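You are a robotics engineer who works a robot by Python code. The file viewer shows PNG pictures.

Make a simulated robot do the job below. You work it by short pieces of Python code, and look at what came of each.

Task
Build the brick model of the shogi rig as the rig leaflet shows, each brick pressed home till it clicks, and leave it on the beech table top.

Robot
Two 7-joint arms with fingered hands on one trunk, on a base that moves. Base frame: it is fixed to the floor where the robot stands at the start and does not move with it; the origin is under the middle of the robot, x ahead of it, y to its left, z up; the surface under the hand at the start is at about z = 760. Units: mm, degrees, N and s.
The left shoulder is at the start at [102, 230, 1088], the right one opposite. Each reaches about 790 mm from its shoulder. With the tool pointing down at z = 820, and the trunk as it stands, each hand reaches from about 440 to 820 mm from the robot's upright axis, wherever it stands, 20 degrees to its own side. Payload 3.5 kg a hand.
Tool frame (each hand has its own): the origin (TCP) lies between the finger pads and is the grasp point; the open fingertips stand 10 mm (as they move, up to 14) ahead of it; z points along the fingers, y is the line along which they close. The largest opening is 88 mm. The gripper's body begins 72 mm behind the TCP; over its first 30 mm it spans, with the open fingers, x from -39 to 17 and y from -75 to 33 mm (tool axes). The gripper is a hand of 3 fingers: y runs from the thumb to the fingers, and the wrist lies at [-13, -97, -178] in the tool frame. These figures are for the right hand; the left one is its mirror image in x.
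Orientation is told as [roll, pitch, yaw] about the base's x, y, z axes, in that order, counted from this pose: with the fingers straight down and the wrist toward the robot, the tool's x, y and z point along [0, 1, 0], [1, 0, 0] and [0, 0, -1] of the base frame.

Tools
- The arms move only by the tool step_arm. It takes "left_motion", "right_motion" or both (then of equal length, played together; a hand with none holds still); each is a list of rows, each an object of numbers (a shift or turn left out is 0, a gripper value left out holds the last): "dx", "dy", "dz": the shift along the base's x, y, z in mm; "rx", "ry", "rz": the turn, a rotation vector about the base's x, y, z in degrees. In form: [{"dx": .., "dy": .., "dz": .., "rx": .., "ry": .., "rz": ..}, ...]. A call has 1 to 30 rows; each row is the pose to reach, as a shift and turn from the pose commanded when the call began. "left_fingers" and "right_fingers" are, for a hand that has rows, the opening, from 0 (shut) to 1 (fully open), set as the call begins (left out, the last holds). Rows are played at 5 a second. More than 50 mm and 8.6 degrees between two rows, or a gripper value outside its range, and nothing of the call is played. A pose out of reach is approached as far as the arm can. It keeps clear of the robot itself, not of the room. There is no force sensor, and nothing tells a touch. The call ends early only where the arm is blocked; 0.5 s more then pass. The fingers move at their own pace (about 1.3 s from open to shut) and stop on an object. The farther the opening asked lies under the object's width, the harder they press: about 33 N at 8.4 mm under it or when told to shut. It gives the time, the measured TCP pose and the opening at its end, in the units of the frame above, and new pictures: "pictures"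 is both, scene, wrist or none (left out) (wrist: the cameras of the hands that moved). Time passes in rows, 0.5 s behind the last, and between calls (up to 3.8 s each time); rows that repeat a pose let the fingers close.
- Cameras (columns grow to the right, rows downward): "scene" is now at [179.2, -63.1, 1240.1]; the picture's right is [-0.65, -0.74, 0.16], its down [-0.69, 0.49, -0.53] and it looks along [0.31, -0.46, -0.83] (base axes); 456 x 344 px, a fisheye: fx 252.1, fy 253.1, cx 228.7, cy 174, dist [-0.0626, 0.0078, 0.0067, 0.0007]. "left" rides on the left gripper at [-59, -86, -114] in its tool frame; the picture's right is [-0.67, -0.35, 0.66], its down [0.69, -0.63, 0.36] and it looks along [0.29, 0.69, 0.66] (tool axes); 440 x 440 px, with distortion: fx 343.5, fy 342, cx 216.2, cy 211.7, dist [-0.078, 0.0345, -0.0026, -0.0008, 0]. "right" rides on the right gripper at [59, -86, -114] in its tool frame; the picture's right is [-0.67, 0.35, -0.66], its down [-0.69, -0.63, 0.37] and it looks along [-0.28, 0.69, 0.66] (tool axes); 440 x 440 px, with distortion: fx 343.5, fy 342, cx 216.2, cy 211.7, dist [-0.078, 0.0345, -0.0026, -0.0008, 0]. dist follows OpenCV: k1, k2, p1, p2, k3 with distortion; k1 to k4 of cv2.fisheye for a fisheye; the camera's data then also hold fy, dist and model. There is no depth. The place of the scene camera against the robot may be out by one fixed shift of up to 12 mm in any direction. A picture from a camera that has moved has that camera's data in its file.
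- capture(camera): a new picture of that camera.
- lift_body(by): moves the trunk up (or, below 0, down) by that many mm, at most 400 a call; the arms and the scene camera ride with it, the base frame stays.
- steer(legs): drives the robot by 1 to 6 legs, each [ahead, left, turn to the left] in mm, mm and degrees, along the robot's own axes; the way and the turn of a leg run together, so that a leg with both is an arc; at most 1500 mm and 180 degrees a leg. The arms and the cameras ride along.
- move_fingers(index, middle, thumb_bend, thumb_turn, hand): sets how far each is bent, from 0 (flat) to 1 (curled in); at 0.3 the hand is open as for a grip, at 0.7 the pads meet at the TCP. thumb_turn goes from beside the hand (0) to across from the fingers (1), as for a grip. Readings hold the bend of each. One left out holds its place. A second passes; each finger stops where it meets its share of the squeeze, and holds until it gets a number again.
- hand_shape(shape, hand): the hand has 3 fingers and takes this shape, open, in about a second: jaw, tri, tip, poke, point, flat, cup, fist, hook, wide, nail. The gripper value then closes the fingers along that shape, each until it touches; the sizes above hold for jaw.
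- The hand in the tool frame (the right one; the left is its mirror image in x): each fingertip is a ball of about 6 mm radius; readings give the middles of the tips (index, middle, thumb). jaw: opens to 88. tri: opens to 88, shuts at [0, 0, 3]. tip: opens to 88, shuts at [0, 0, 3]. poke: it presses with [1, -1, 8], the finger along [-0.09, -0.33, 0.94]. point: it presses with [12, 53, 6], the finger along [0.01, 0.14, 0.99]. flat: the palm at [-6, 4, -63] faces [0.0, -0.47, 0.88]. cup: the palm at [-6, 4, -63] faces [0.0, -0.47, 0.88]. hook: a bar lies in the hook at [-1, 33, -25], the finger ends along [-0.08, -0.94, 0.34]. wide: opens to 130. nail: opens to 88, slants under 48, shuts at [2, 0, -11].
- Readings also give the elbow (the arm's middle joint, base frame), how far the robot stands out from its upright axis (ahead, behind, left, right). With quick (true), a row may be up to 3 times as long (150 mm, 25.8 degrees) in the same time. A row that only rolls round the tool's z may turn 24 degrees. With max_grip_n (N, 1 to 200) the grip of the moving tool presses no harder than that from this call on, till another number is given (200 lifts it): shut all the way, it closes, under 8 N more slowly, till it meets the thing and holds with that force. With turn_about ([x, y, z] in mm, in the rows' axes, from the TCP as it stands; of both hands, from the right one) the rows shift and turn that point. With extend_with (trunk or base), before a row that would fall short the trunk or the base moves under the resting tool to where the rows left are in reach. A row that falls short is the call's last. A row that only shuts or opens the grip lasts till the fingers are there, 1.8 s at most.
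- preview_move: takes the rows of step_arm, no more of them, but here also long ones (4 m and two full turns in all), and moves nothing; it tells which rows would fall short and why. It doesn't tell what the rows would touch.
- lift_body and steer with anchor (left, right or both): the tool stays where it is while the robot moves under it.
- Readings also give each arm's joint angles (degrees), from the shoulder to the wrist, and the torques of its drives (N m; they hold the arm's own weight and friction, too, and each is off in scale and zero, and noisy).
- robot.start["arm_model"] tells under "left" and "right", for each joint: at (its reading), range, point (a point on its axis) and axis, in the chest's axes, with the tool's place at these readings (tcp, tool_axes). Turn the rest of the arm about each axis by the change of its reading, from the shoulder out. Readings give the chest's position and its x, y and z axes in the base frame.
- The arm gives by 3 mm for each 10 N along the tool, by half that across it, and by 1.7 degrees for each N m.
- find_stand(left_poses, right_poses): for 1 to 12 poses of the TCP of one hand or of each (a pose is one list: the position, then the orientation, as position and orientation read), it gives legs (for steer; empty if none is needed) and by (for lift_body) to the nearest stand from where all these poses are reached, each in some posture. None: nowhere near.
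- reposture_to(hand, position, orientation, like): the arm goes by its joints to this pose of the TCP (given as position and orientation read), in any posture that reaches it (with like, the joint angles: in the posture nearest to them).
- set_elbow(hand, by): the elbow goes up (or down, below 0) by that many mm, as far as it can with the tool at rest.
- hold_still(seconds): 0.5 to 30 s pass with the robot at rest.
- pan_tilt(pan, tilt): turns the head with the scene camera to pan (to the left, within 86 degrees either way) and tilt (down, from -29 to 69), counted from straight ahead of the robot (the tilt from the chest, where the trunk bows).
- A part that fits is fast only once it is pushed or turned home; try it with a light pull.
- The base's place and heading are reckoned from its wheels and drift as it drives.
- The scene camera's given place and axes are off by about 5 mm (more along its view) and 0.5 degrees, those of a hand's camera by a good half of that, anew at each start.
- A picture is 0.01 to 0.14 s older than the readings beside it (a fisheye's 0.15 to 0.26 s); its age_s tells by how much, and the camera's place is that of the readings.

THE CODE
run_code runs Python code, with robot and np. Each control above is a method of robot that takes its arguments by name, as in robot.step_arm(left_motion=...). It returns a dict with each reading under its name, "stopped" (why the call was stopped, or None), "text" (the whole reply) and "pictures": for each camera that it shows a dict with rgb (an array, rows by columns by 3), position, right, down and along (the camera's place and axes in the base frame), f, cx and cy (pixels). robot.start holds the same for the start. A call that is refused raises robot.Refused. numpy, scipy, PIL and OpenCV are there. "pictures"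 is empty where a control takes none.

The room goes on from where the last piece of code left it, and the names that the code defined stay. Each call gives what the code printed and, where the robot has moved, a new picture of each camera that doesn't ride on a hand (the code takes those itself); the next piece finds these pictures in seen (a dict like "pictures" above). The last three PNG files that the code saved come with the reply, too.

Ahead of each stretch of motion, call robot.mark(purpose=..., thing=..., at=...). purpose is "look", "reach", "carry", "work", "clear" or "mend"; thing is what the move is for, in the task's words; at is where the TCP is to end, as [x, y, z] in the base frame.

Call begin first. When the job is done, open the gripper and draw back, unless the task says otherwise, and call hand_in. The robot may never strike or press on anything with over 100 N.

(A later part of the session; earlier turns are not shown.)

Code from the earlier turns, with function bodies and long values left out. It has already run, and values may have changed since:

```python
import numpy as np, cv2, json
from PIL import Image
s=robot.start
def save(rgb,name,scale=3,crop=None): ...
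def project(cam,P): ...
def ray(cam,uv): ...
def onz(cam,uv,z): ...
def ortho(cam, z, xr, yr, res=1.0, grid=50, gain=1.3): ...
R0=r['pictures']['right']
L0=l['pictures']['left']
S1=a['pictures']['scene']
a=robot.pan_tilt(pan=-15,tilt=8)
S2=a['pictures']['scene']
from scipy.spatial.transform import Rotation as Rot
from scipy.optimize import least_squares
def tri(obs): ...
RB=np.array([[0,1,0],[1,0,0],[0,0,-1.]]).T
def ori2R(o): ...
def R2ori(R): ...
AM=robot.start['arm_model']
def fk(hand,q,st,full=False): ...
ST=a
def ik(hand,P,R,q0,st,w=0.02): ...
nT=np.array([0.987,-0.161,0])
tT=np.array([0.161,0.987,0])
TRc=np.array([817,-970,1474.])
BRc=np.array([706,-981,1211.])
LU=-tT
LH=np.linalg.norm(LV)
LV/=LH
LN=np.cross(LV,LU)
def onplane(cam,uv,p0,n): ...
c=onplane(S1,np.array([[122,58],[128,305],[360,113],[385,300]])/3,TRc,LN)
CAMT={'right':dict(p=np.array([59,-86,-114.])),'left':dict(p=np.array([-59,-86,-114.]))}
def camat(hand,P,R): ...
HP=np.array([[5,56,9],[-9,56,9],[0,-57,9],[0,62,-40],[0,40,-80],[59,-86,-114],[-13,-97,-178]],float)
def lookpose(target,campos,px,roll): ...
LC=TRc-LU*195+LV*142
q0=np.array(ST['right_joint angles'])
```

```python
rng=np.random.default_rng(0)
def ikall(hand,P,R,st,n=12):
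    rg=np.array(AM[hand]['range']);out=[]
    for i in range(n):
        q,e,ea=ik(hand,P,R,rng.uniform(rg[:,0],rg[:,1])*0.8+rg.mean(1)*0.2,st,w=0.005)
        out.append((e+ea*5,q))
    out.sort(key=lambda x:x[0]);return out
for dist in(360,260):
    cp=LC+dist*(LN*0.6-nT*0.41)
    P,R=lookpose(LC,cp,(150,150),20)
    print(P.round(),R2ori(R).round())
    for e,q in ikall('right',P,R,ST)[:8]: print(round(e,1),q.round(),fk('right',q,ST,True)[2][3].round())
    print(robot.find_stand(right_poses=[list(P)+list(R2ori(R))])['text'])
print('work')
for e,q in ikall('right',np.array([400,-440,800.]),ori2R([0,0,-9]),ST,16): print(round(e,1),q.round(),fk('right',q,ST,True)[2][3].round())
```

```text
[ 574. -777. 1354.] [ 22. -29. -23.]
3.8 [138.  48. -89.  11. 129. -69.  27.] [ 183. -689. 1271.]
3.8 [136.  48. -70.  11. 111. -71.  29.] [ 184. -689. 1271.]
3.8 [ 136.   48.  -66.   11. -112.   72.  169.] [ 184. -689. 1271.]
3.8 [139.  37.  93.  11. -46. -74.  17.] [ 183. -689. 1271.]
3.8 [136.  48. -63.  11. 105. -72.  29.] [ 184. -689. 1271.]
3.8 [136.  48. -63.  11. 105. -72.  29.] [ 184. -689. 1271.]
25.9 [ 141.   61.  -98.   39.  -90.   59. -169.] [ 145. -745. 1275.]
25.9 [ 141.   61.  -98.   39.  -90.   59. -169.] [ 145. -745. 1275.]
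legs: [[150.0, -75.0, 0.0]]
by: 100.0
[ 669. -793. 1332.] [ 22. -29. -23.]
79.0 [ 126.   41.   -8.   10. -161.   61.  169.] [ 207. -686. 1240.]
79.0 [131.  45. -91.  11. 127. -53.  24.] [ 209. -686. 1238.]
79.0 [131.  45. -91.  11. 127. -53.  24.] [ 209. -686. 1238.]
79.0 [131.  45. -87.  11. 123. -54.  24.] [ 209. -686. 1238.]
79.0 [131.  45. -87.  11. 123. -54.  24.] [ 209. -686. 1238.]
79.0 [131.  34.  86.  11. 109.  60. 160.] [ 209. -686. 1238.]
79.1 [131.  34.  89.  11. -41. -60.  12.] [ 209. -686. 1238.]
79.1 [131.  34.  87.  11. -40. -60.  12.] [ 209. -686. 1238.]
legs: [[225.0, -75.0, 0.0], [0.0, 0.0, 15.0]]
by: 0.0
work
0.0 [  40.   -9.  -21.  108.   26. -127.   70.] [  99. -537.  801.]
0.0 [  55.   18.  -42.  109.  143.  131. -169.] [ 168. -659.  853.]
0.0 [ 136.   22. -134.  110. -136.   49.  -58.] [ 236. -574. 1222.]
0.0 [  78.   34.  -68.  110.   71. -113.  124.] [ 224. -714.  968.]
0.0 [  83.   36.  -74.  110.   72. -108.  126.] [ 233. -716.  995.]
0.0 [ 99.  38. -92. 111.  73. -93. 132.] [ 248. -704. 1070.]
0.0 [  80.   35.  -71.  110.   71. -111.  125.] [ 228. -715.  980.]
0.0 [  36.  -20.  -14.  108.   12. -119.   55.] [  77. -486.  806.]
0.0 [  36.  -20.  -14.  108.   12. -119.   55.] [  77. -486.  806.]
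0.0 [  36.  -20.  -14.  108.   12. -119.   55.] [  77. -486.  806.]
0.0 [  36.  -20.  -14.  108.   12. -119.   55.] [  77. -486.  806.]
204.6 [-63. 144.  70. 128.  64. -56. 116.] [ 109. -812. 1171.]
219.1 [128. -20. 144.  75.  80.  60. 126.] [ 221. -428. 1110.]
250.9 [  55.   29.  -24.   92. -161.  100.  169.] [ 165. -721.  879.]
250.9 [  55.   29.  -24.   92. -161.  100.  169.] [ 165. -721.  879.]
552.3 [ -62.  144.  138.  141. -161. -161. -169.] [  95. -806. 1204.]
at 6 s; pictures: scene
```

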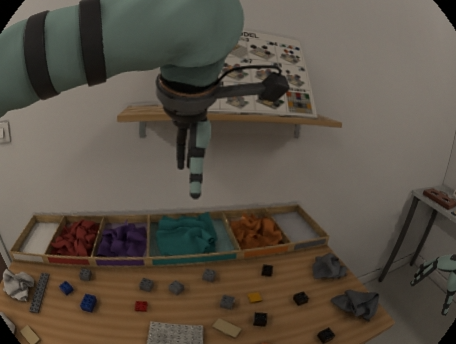

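```python
def upd(a):
    global ST
    ST=a
    if a.get('stopped'): print('STOPPED',a['stopped'])
    return a
def pose(h,st=None):
    st=st or ST
    return np.array(st[h+'_position'],float),ori2R(st[h+'_orientation'])
def rect_leaf(cam,res=3.0,ur=(-410,15),vr=(-10,295),gain=1.4):
    us=np.arange(ur[0],ur[1],1/res);vs=np.arange(vr[0],vr[1],1/res);U,V=np.meshgrid(us,vs)
    uv=project(cam,TRc+U[...,None]*LU+V[...,None]*LV).astype(np.float32)
    im=cv2.remap(np.asarray(cam['rgb']),uv[...,0],uv[...,1],cv2.INTER_LANCZOS4)
    return np.clip(im*gain,0,255).astype(np.uint8)
cp=LC+450*(LN*0.5-nT*0.51)
P,R=lookpose(LC,cp,(150,160),20)
q,e,ea=ik('right',P,R,np.array([115,45,-70,50,110,-75,40.]),ST);print(P,R2ori(R),q.round(),e,ea)
robot.mark(purpose="look",thing="rig leaflet",at=list(P))
a=upd(robot.reposture_to(hand='right',position=list(P),orientation=list(R2ori(R)),like=list(q)))
print(a['text'])
C1=robot.capture(camera='right')['pictures']['right']
save(C1['rgb'],'r.png',2); Image.fromarray(rect_leaf(C1)).save('lf.png')
```

```text
[ 489.82621119 -762.23701117 1366.49371514] [ 23.05036614 -32.62503531 -22.85947879] [130.  75. -63.  64. 102. -77.  59.] 0.006437436929701838 0.0009222733527971649
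t: 11.7
left_position: [416.9, -496.2, 1163.2]
left_orientation: [0.1, 0.1, -9.2]
left_grip_width: 87.6
left_shape: jaw
left_bend: [0.3, 0.3, 0.3, 0.97]
left_fingertips: [[-5.1, 48.4, 1.9], [8.7, 49.8, 3.1], [-0.1, -50.4, -0.1]]
left_joint angles: [141.1, 32.6, -80.4, 73.9, 126.6, -108.7, 107.0]
left_joint torques: [12.44, 5.53, 3.71, -4.14, -0.21, -0.01, 0.01]
left_elbow: [268.0, -189.7, 1277.4]
right_position: [489.8, -762.5, 1365.8]
right_orientation: [22.8, -32.6, -22.7]
right_grip_width: 87.5
right_shape: jaw
right_bend: [0.3, 0.3, 0.3, 0.97]
right_fingertips: [[5.1, 48.9, 2.1], [-9.5, 50.0, 3.5], [-0.1, -49.9, 1.3]]
right_joint angles: [128.4, 74.0, -58.6, 64.4, 101.0, -80.0, 59.7]
right_joint torques: [10.53, -0.67, 3.78, -0.29, 0.09, 0.43, -0.02]
right_elbow: [111.6, -803.5, 1235.6]
trunk travel left (down, up): [-150.0, 305.0]
robot x, y, heading: [-95.0, -341.2, -9.2]
stands out: [700.0, 237.0, 294.0, 490.0]
chest position: [-52.4, -354.2, 1066.7]
chest axes: [[0.9565, -0.1557, -0.2469], [0.161, 0.9869, 0.0013], [0.2434, -0.041, 0.9691]]
head pan, tilt: [-15.0, 8.1]
at 12 s; pictures: scene, r.png, lf.png
```

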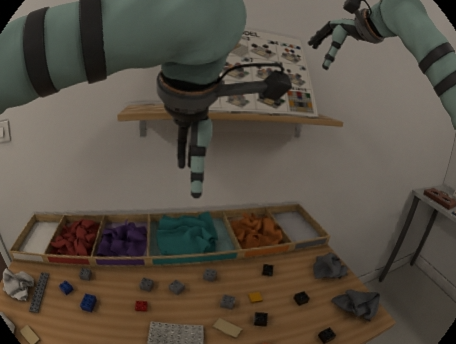

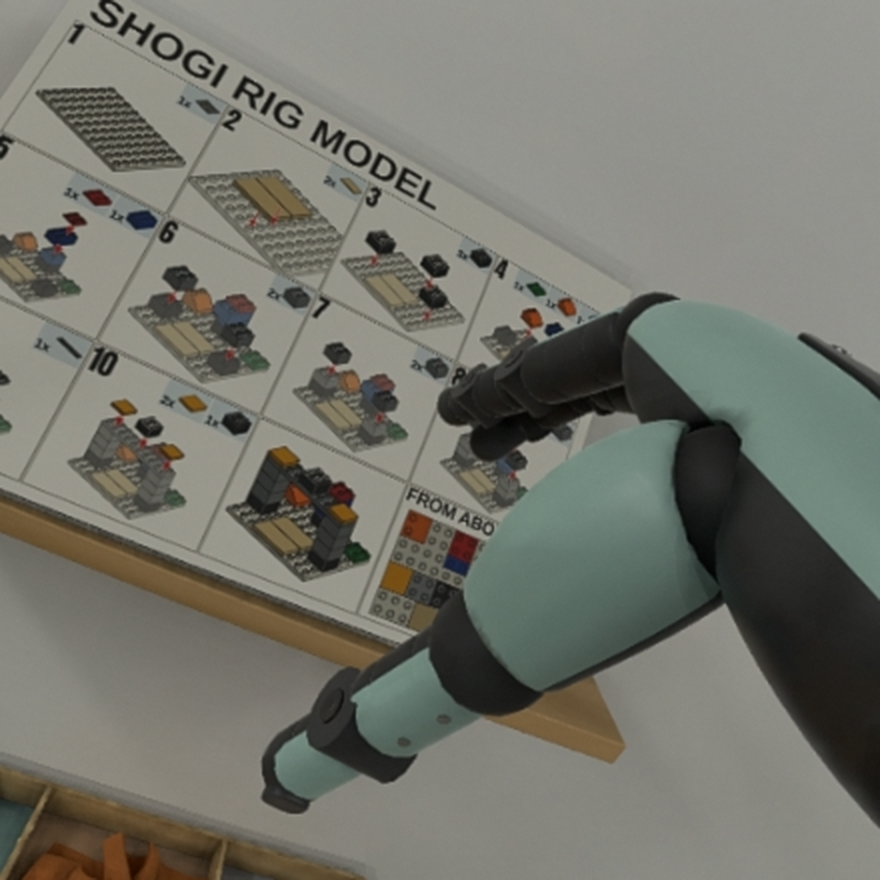

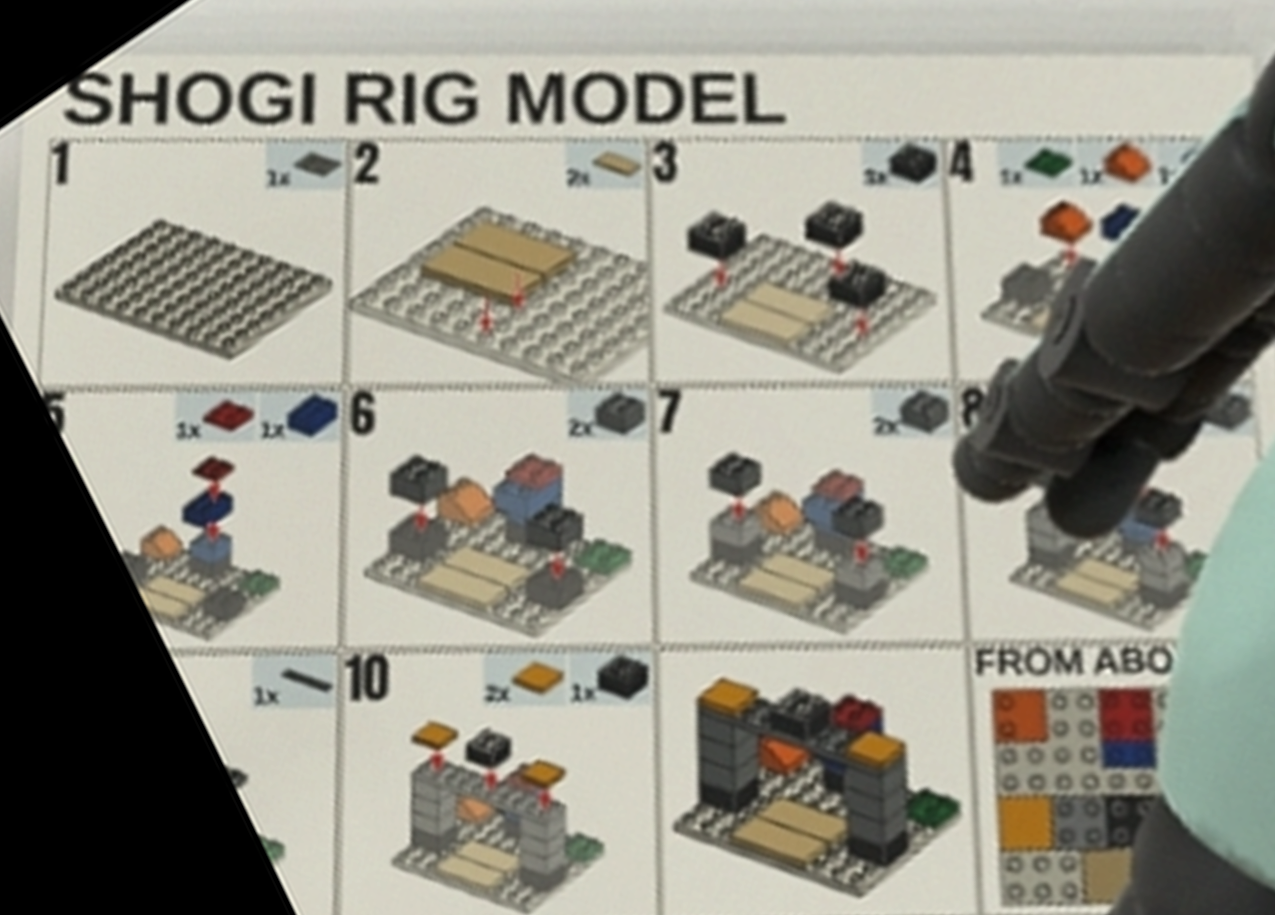

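```python
CMD={'right':(P.copy(),R.copy()),'left':pose('left')}
def smooth(u): return u*u*(3-2*u)
def mkrows(hand,poses):
    P0,R0_=CMD[hand];rows=[]
    for P,R in poses:
        d=P-P0;rv=np.degrees(Rot.from_matrix(R@R0_.T).as_rotvec())
        rows.append(dict(dx=float(d[0]),dy=float(d[1]),dz=float(d[2]),rx=float(rv[0]),ry=float(rv[1]),rz=float(rv[2])))
    return rows
def line(A,B,step=40,astep=7,n=None):
    (P0,Ra),(P1,Rb)=A,B;rv=Rot.from_matrix(Rb@Ra.T).as_rotvec()
    if n is None: n=int(max(1,np.ceil(np.linalg.norm(P1-P0)/step),np.ceil(np.degrees(np.linalg.norm(rv))/astep)))
    return [(P0+(P1-P0)*k/n,Rot.from_rotvec(rv*k/n).as_matrix()@Ra) for k in range(1,n+1)]
def play(right=None,left=None,rf=None,lf=None,pictures='none',**kw):
    n=max(len(right or []),len(left or []));args={}
    for h,p,f in(('right',right,rf),('left',left,lf)):
        if p:
            p=list(p)+[p[-1]]*(n-len(p));args[h+'_motion']=mkrows(h,p)
            if f is not None: args[h+'_fingers']=float(f)
    a=upd(robot.step_arm(pictures=pictures,**args,**kw))
    for h,p in(('right',right),('left',left)):
        if p:
            CMD[h]=(np.array(p[-1][0],float),p[-1][1].copy())
            Pm,Rm=pose(h);e=Pm-CMD[h][0];er=np.degrees(Rot.from_matrix(Rm@CMD[h][1].T).as_rotvec())
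            print(h,'t',a['t'],'at',Pm,a[h+'_orientation'],'err',e.round(1),er.round(1),'w',a[h+'_grip_width'])
    extra=[ln for ln in a['text'].split('\n') if ln.split(':')[0] not in a]
    if extra: print(extra)
    return a
tg=TRc-LU*70+LV*170
q0=np.array(ST['right_joint angles'])
for dist in(400,370,340):
  for side in(0.1,0.3):
    dv=(LN*0.4-nT*0.6-LU*side);dv/=np.linalg.norm(dv)
    P,R=lookpose(tg,tg+dist*dv,(130,160),20);q,e,ea=ik('right',P,R,q0,ST)
    print(dist,side,P.round(),R2ori(R).round(),q.round(),round(e,1))
```

```text
400 0.1 [ 502. -872. 1328.] [ 21. -37. -30.] [120.  80. -59.  61.  94. -67.  50.] 0.0
400 0.3 [ 510. -824. 1331.] [ 14. -38. -36.] [125.  76. -64.  70.  79. -79.  72.] 0.0
370 0.1 [ 531. -880. 1323.] [ 21. -37. -30.] [120.  74. -59.  51.  94. -64.  43.] 0.0
370 0.3 [ 537. -837. 1327.] [ 14. -38. -36.] [124.  72. -66.  62.  78. -73.  66.] 0.0
340 0.1 [ 559. -888. 1318.] [ 21. -37. -30.] [122.  67. -59.  37.  95. -61.  34.] 0.0
340 0.3 [ 563. -850. 1322.] [ 14. -38. -36.] [125.  67. -67.  51.  77. -67.  59.] 0.0
at 12 s; pictures: none, as the robot has not moved
```

```python
dv=(LN*0.4-nT*0.6-LU*0.25);dv/=np.linalg.norm(dv)
P,R=lookpose(tg,tg+320*dv,(135,165),20);q,e,ea=ik('right',P,R,q0,ST);print(q.round(),e)
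hp=P+HP@R.T;print(((hp-TRc)@LN).min(),hp[:,2].min(),(hp@nT).max())
robot.mark(purpose="look",thing="rig leaflet",at=list(P))
a=play(right=line(CMD['right'],(P,R),step=30))
C2=robot.capture(camera='right')['pictures']['right']
save(C2['rgb'],'r.png',2); Image.fromarray(rect_leaf(C2,res=4.5,ur=(-240,15))).save('lf.png')
```

```text
[125.  62. -66.  37.  83. -60.  45.] 0.014488842365504483
138.98328498444772 1277.1576053029098 760.812303365283
right t 13.3 at [ 582.5 -863.9 1319.9] [15.6, -38.2, -33.2] err [0.6 1.3 0.6] [0.1 0.1 0.2] w 87.5
at 13 s; pictures: scene, r.png, lf.png
```

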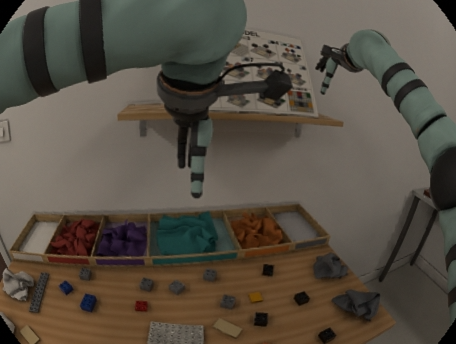

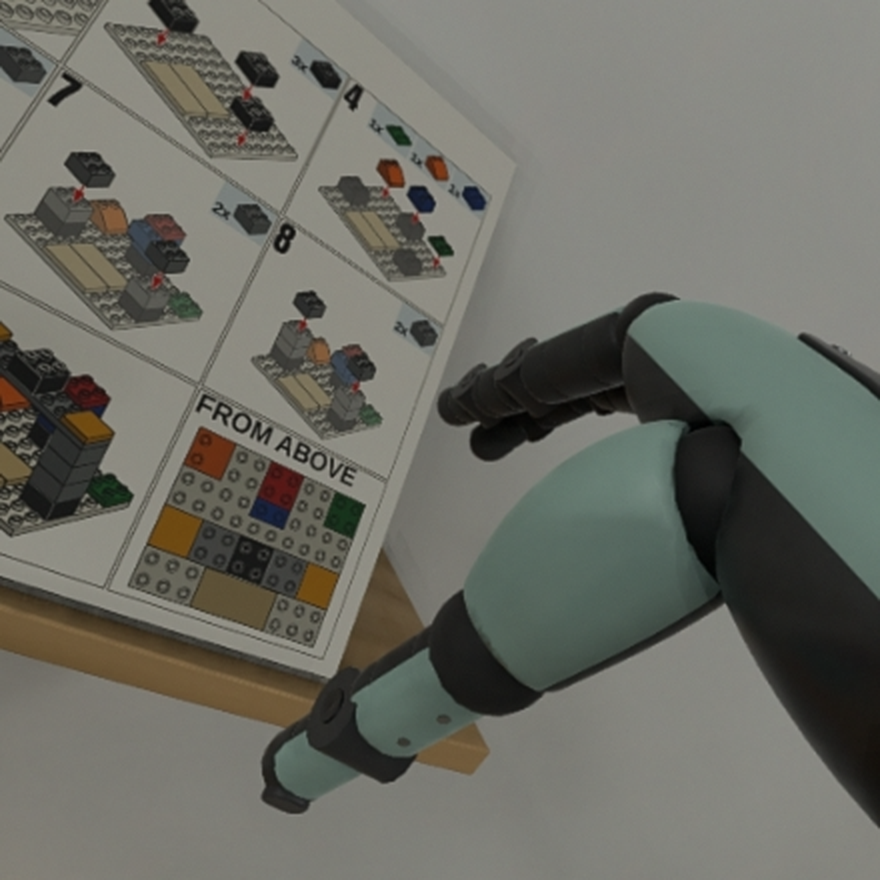

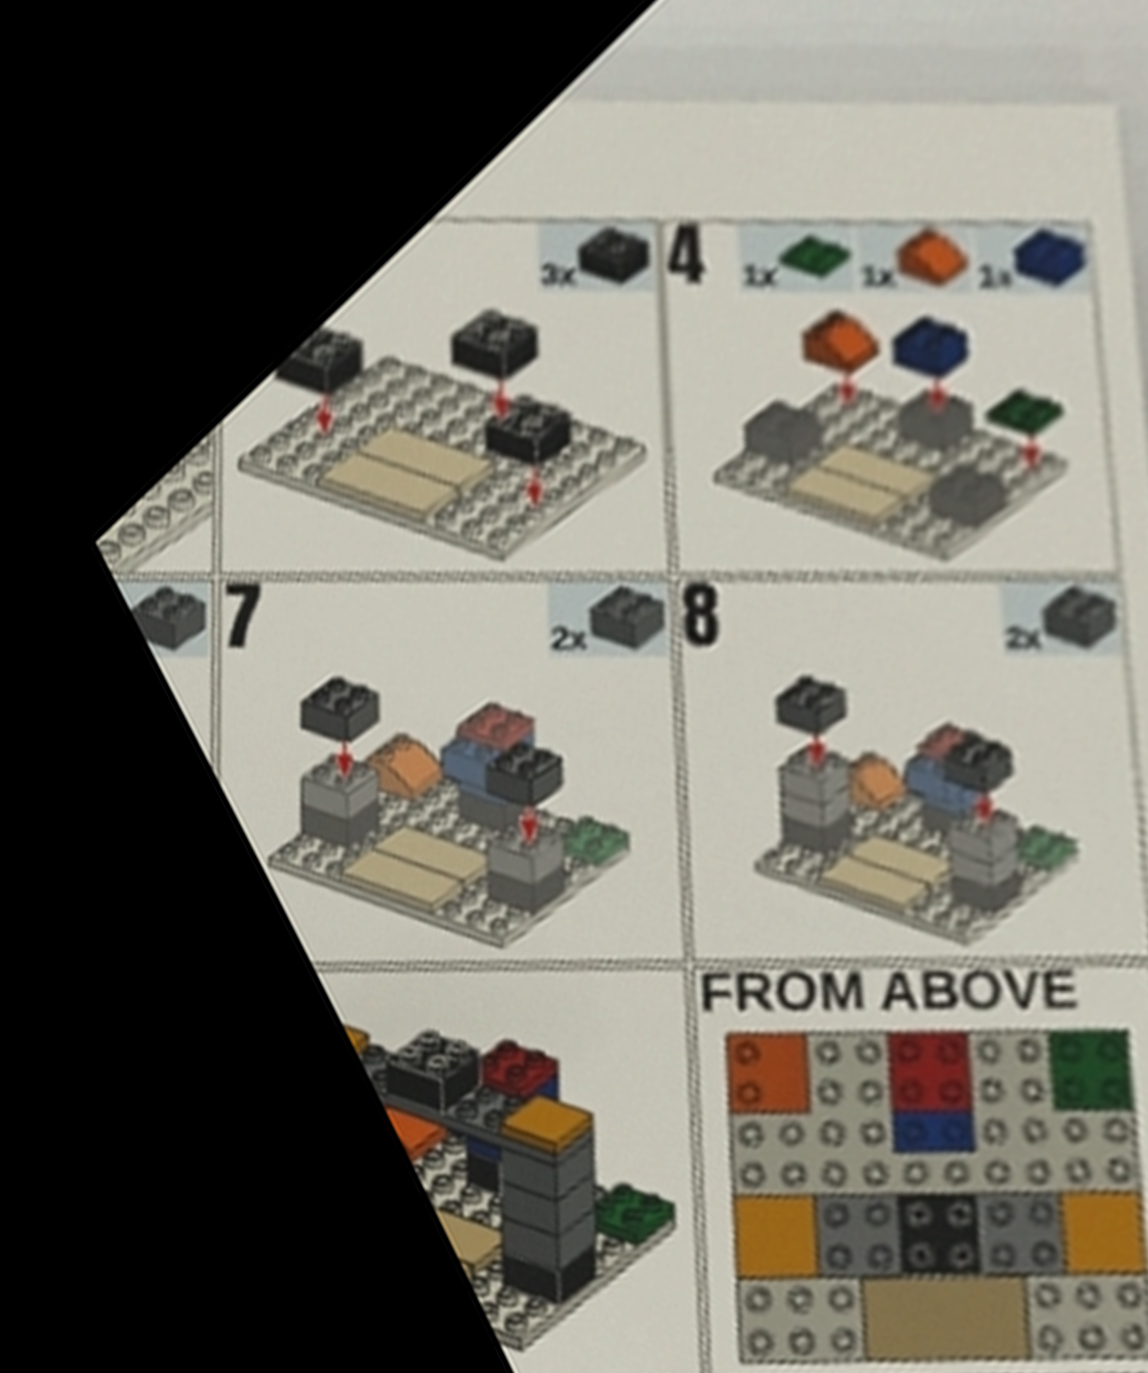

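```python
import pickle
for c0,st in((C2,ST),):
    P,Rt=pose('right',st); Rc=np.array([c0['right'],c0['down'],c0['along']]).T
    print((Rt.T@Rc).round(4),Rt.T@(c0['position']-P))
def D(x,y,z,yaw): return (np.array([x,y,z],float),ori2R([0,0,yaw]))
def prev(right=None,left=None):
    args={}
    n=max(len(right or []),len(left or []))
    for h,p in(('right',right),('left',left)):
        if p: args[h+'_motion']=mkrows(h,list(p)+[p[-1]]*(n-len(p)))
    print(robot.preview_move(**args)['text'])
prev(right=[D(430,-585,900,30),D(430,-585,770,30),D(400,-440,820,-19),D(400,-440,780,-19),D(400,-440,780,71)])
prev(left=[D(475,-65,900,44),D(475,-65,770,44),D(400,-440,820,-19),D(400,-440,780,-19),D(400,-440,780,-109)])
prev(left=[D(475,-65,900,-46),D(475,-65,770,-46),D(400,-440,820,-109),D(400,-440,780,-109)])
for h,qq in(('right',[75,30,-65,105,70,-110,110]),('left',[75,30,-65,105,70,-110,110])):
    for yaw in(-139,-109,-79,-49,-19,11,41,71,101):
        q,e,ea=ik(h,*D(400,-440,780,yaw),np.array(qq,float),ST);print(h,yaw,q.round(),round(e,1),fk(h,q,ST,True)[2][3].round())
```

```text
[[-0.671  -0.6839 -0.2866]
 [ 0.3475 -0.6315  0.6931]
 [-0.655   0.3655  0.6613]] [  57.76752355  -83.86051889 -115.67046553]
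every row is in reach
right fingertips at the last pose, as now bent (base frame): [[411.0, -392.0, 778.0], [425.0, -396.0, 777.0], [384.0, -487.0, 779.0]]
every row is in reach
left fingertips at the last pose, as now bent (base frame): [[378.0, -483.0, 779.0], [391.0, -489.0, 778.0], [415.0, -391.0, 780.0]]
every row is in reach
left fingertips at the last pose, as now bent (base frame): [[378.0, -483.0, 779.0], [391.0, -489.0, 778.0], [415.0, -391.0, 780.0]]
right -139 [ 117.  -20.  144.   45.  -97. -115.  169.] 63.1 [ 233. -442. 1063.]
right -109 [ 108.  -20.  144.   18. -110. -123.  169.] 55.2 [ 234. -455. 1022.]
right -79 [  51.  -20.  -15.   80.   24. -161.  156.] 20.3 [ 132. -480.  840.]
right -49 [  48.   -8.  -29.   95.   41. -160.  138.] 0.0 [ 133. -536.  819.]
right -19 [  73.   29.  -65.  107.   71. -124.  135.] 0.0 [ 221. -695.  937.]
right 11 [ 71.  38. -64. 111.  62. -94.  93.] 0.0 [ 203. -738.  944.]
right 41 [ 67.  41. -57. 108.  71. -74.  46.] 0.0 [ 186. -758.  937.]
right 71 [ 58.  30. -38.  97.  93. -89.   2.] 0.0 [ 173. -721.  885.]
right 101 [  59.   18.  -25.   81.  111. -118.  -21.] 0.0 [ 189. -662.  872.]
left -139 [  66.    8.  -22.   67.  118. -135.  -30.] 0.0 [ 280. -192.  890.]
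left -109 [  60.   19.  -32.   84.  103. -104.  -15.] 0.0 [ 279. -132.  877.]
left -79 [ 63.  32. -48.  99.  84. -79.  17.] 0.0 [295. -78. 907.]
left -49 [ 71.  37. -62. 107.  64. -79.  66.] 0.0 [314. -73. 943.]
left -19 [  73.   30.  -66.  107.   63. -106.  109.] 0.0 [ 317. -110.  939.]
left 11 [  79.   22.  -70.   99.   80. -132.  153.] 0.0 [ 321. -159.  951.]
left 41 [  50.  -18.  -24.   84.   32. -161.  146.] 0.0 [ 166. -283.  837.]
left 71 [  58.  -20.  -12.   67.   30. -161.  169.] 42.7 [ 186. -301.  863.]
left 101 [ 112.  -20.  144.   26. -104. -120.  169.] 59.4 [ 251. -351. 1038.]
at 13 s; pictures: scene
```

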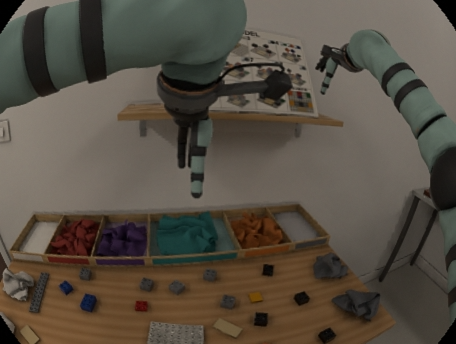

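```python
LOG=[]
def cap(h,tag=''):
    c=robot.capture(camera=h)['pictures'][h]; c=dict(c); c['hand']=h;c['tag']=tag
    if h!='scene': c['tcp']=pose(h);c['w']=ST[h+'_grip_width'];c['cmd']=CMD[h]
    LOG.append(c);return c
def bez(A,ctrl,B,step=38,astep=6.5,rot_end=1.0,n=None):
    pts=np.array([A[0]]+[np.array(c,float) for c in ctrl]+[B[0]]);u=np.linspace(0,1,400)
    from scipy.special import comb
    m=len(pts)-1;C=sum(comb(m,k)*(u**k*(1-u)**(m-k))[:,None]*pts[k] for k in range(m+1))
    L=np.r_[0,np.cumsum(np.linalg.norm(np.diff(C,axis=0),axis=1))]
    rv=Rot.from_matrix(B[1]@A[1].T).as_rotvec();ang=np.degrees(np.linalg.norm(rv))
    if n is None: n=int(max(2,np.ceil(L[-1]*1.25/step),np.ceil(ang*1.25/astep/rot_end)))
    out=[]
    for k in range(1,n+1):
        t=k/n; sfr=0.5*t+0.5*smooth(t)
        p=np.array([np.interp(sfr*L[-1],L,C[:,i]) for i in range(3)])
        tr=min(1,t/rot_end);tr=0.5*tr+0.5*smooth(tr)
        out.append((p,Rot.from_rotvec(rv*tr).as_matrix()@A[1]))
    return out
pr=bez(CMD['right'],[[430,-720,1200]],D(420,-560,930,5),step=45,astep=8)
pl=bez(CMD['left'],[[450,-250,1120]],D(470,-90,930,-40),n=len(pr))
print(len(pr))
robot.mark(purpose="reach",thing="tan tiles (step 2)",at=[420,-560,930])
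a=play(right=pr,left=pl)
print(a['right_joint angles'],a['left_joint angles'],a['chest position'])
a=upd(robot.pan_tilt(pan=-3,tilt=42))
S3=cap('scene');cr=cap('right');cl=cap('left')
save(S3['rgb'],'s.png',3);save(cr['rgb'],'r.png',2);save(cl['rgb'],'l.png',2)
```

```text
15
right t 17.5 at [ 419.8 -561.3  931.2] [-0.2, 0.0, 4.9] err [-0.2 -1.3  1.2] [-0.2 -0.  -0.1] w 87.5
left t 17.5 at [468.8 -88.  932. ] [-0.3, 0.1, -39.9] err [-1.2  2.   2. ] [-0.2  0.3  0.1] w 87.6
[102.6, 68.6, -77.9, 117.5, 88.5, -78.1, 87.6] [80.6, 102.7, -66.6, 111.8, 118.3, -53.2, 12.2] [-52.6, -352.2, 1065.2]
at 19 s; pictures: scene, s.png, r.png, l.png
```

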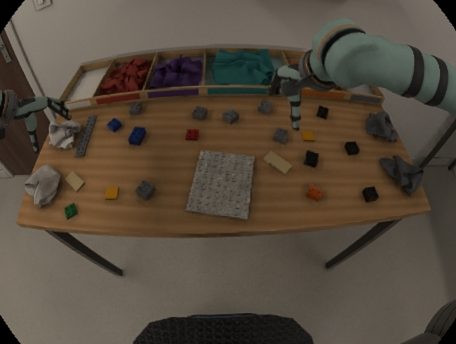

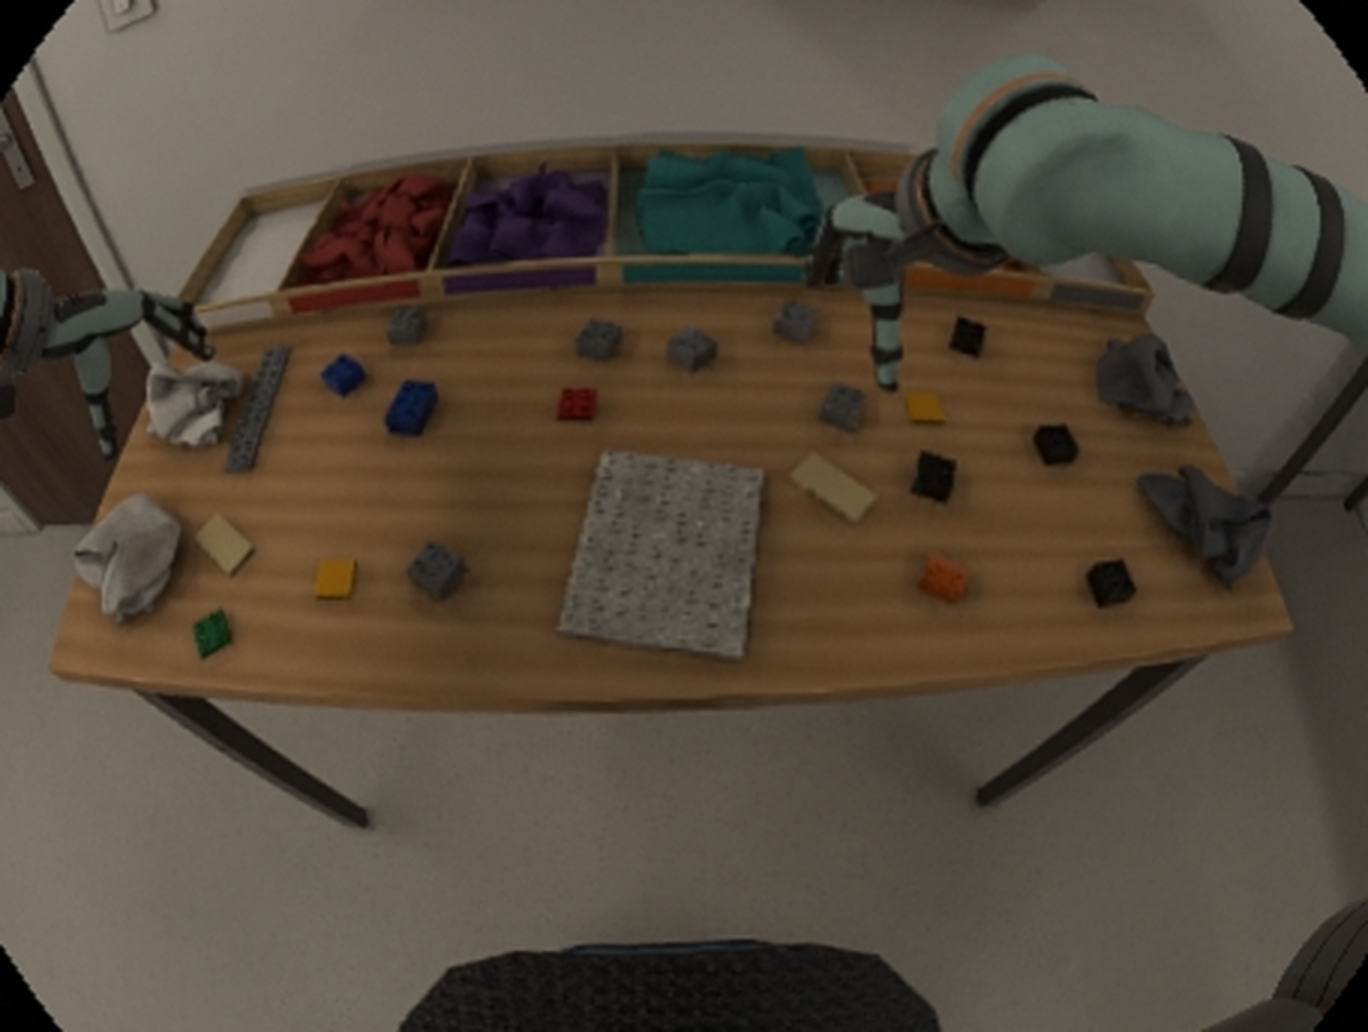

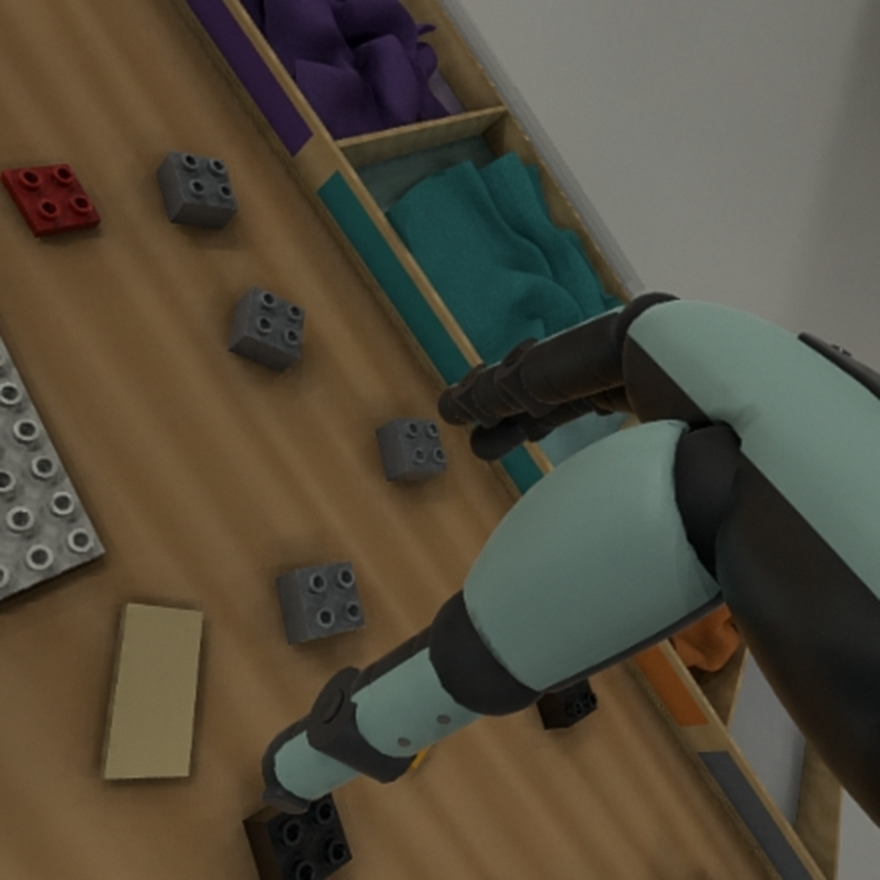

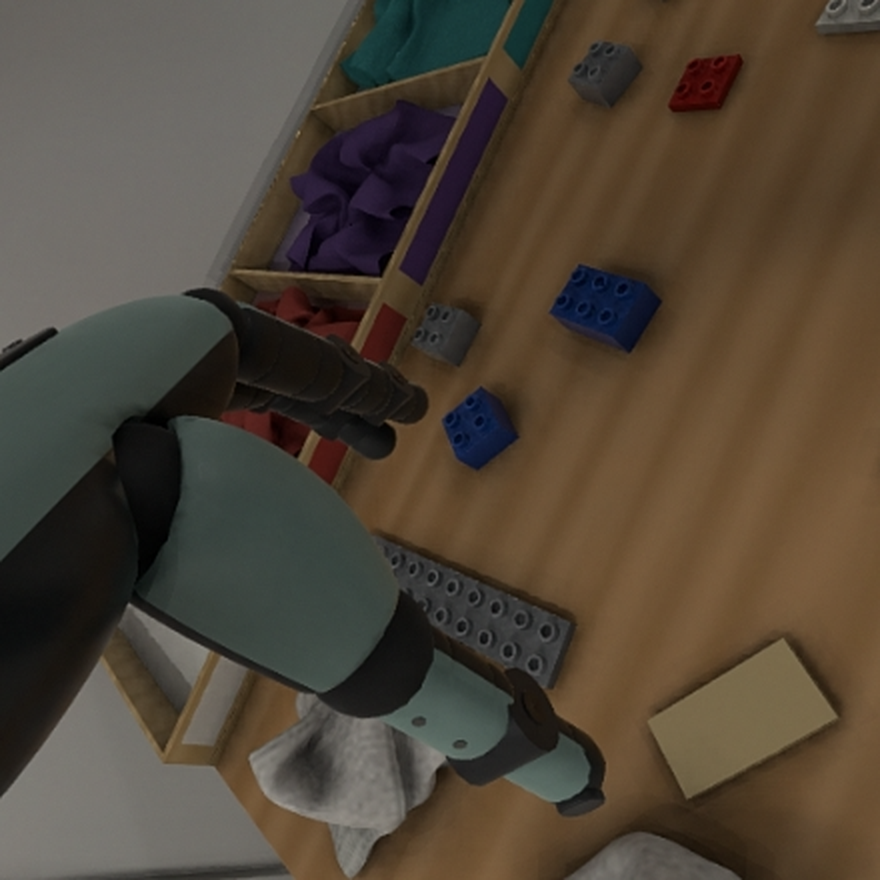

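```python
def zoom(c,box,k=8,gain=1.5):
    x0,y0,x1,y1=box
    M=np.array([[1/k,0,x0],[0,1/k,y0]],float)
    im=cv2.warpAffine(np.asarray(c['rgb']),M,(int((x1-x0)*k),int((y1-y0)*k)),flags=cv2.INTER_CUBIC|cv2.WARP_INVERSE_MAP)
    return np.clip(im*gain,0,255).astype(np.uint8)
Image.fromarray(zoom(cr,(0,180,200,410),5)).save('r.png')
Image.fromarray(zoom(cl,(190,120,430,410),4)).save('l.png')
Image.fromarray(np.vstack([ortho(cr,760,(350,720),(-750,0),0.6),ortho(cl,760,(350,720),(-750,0),0.6)])).save('o.png')
```

```text
at 19 s; pictures: r.png, l.png, o.png
```

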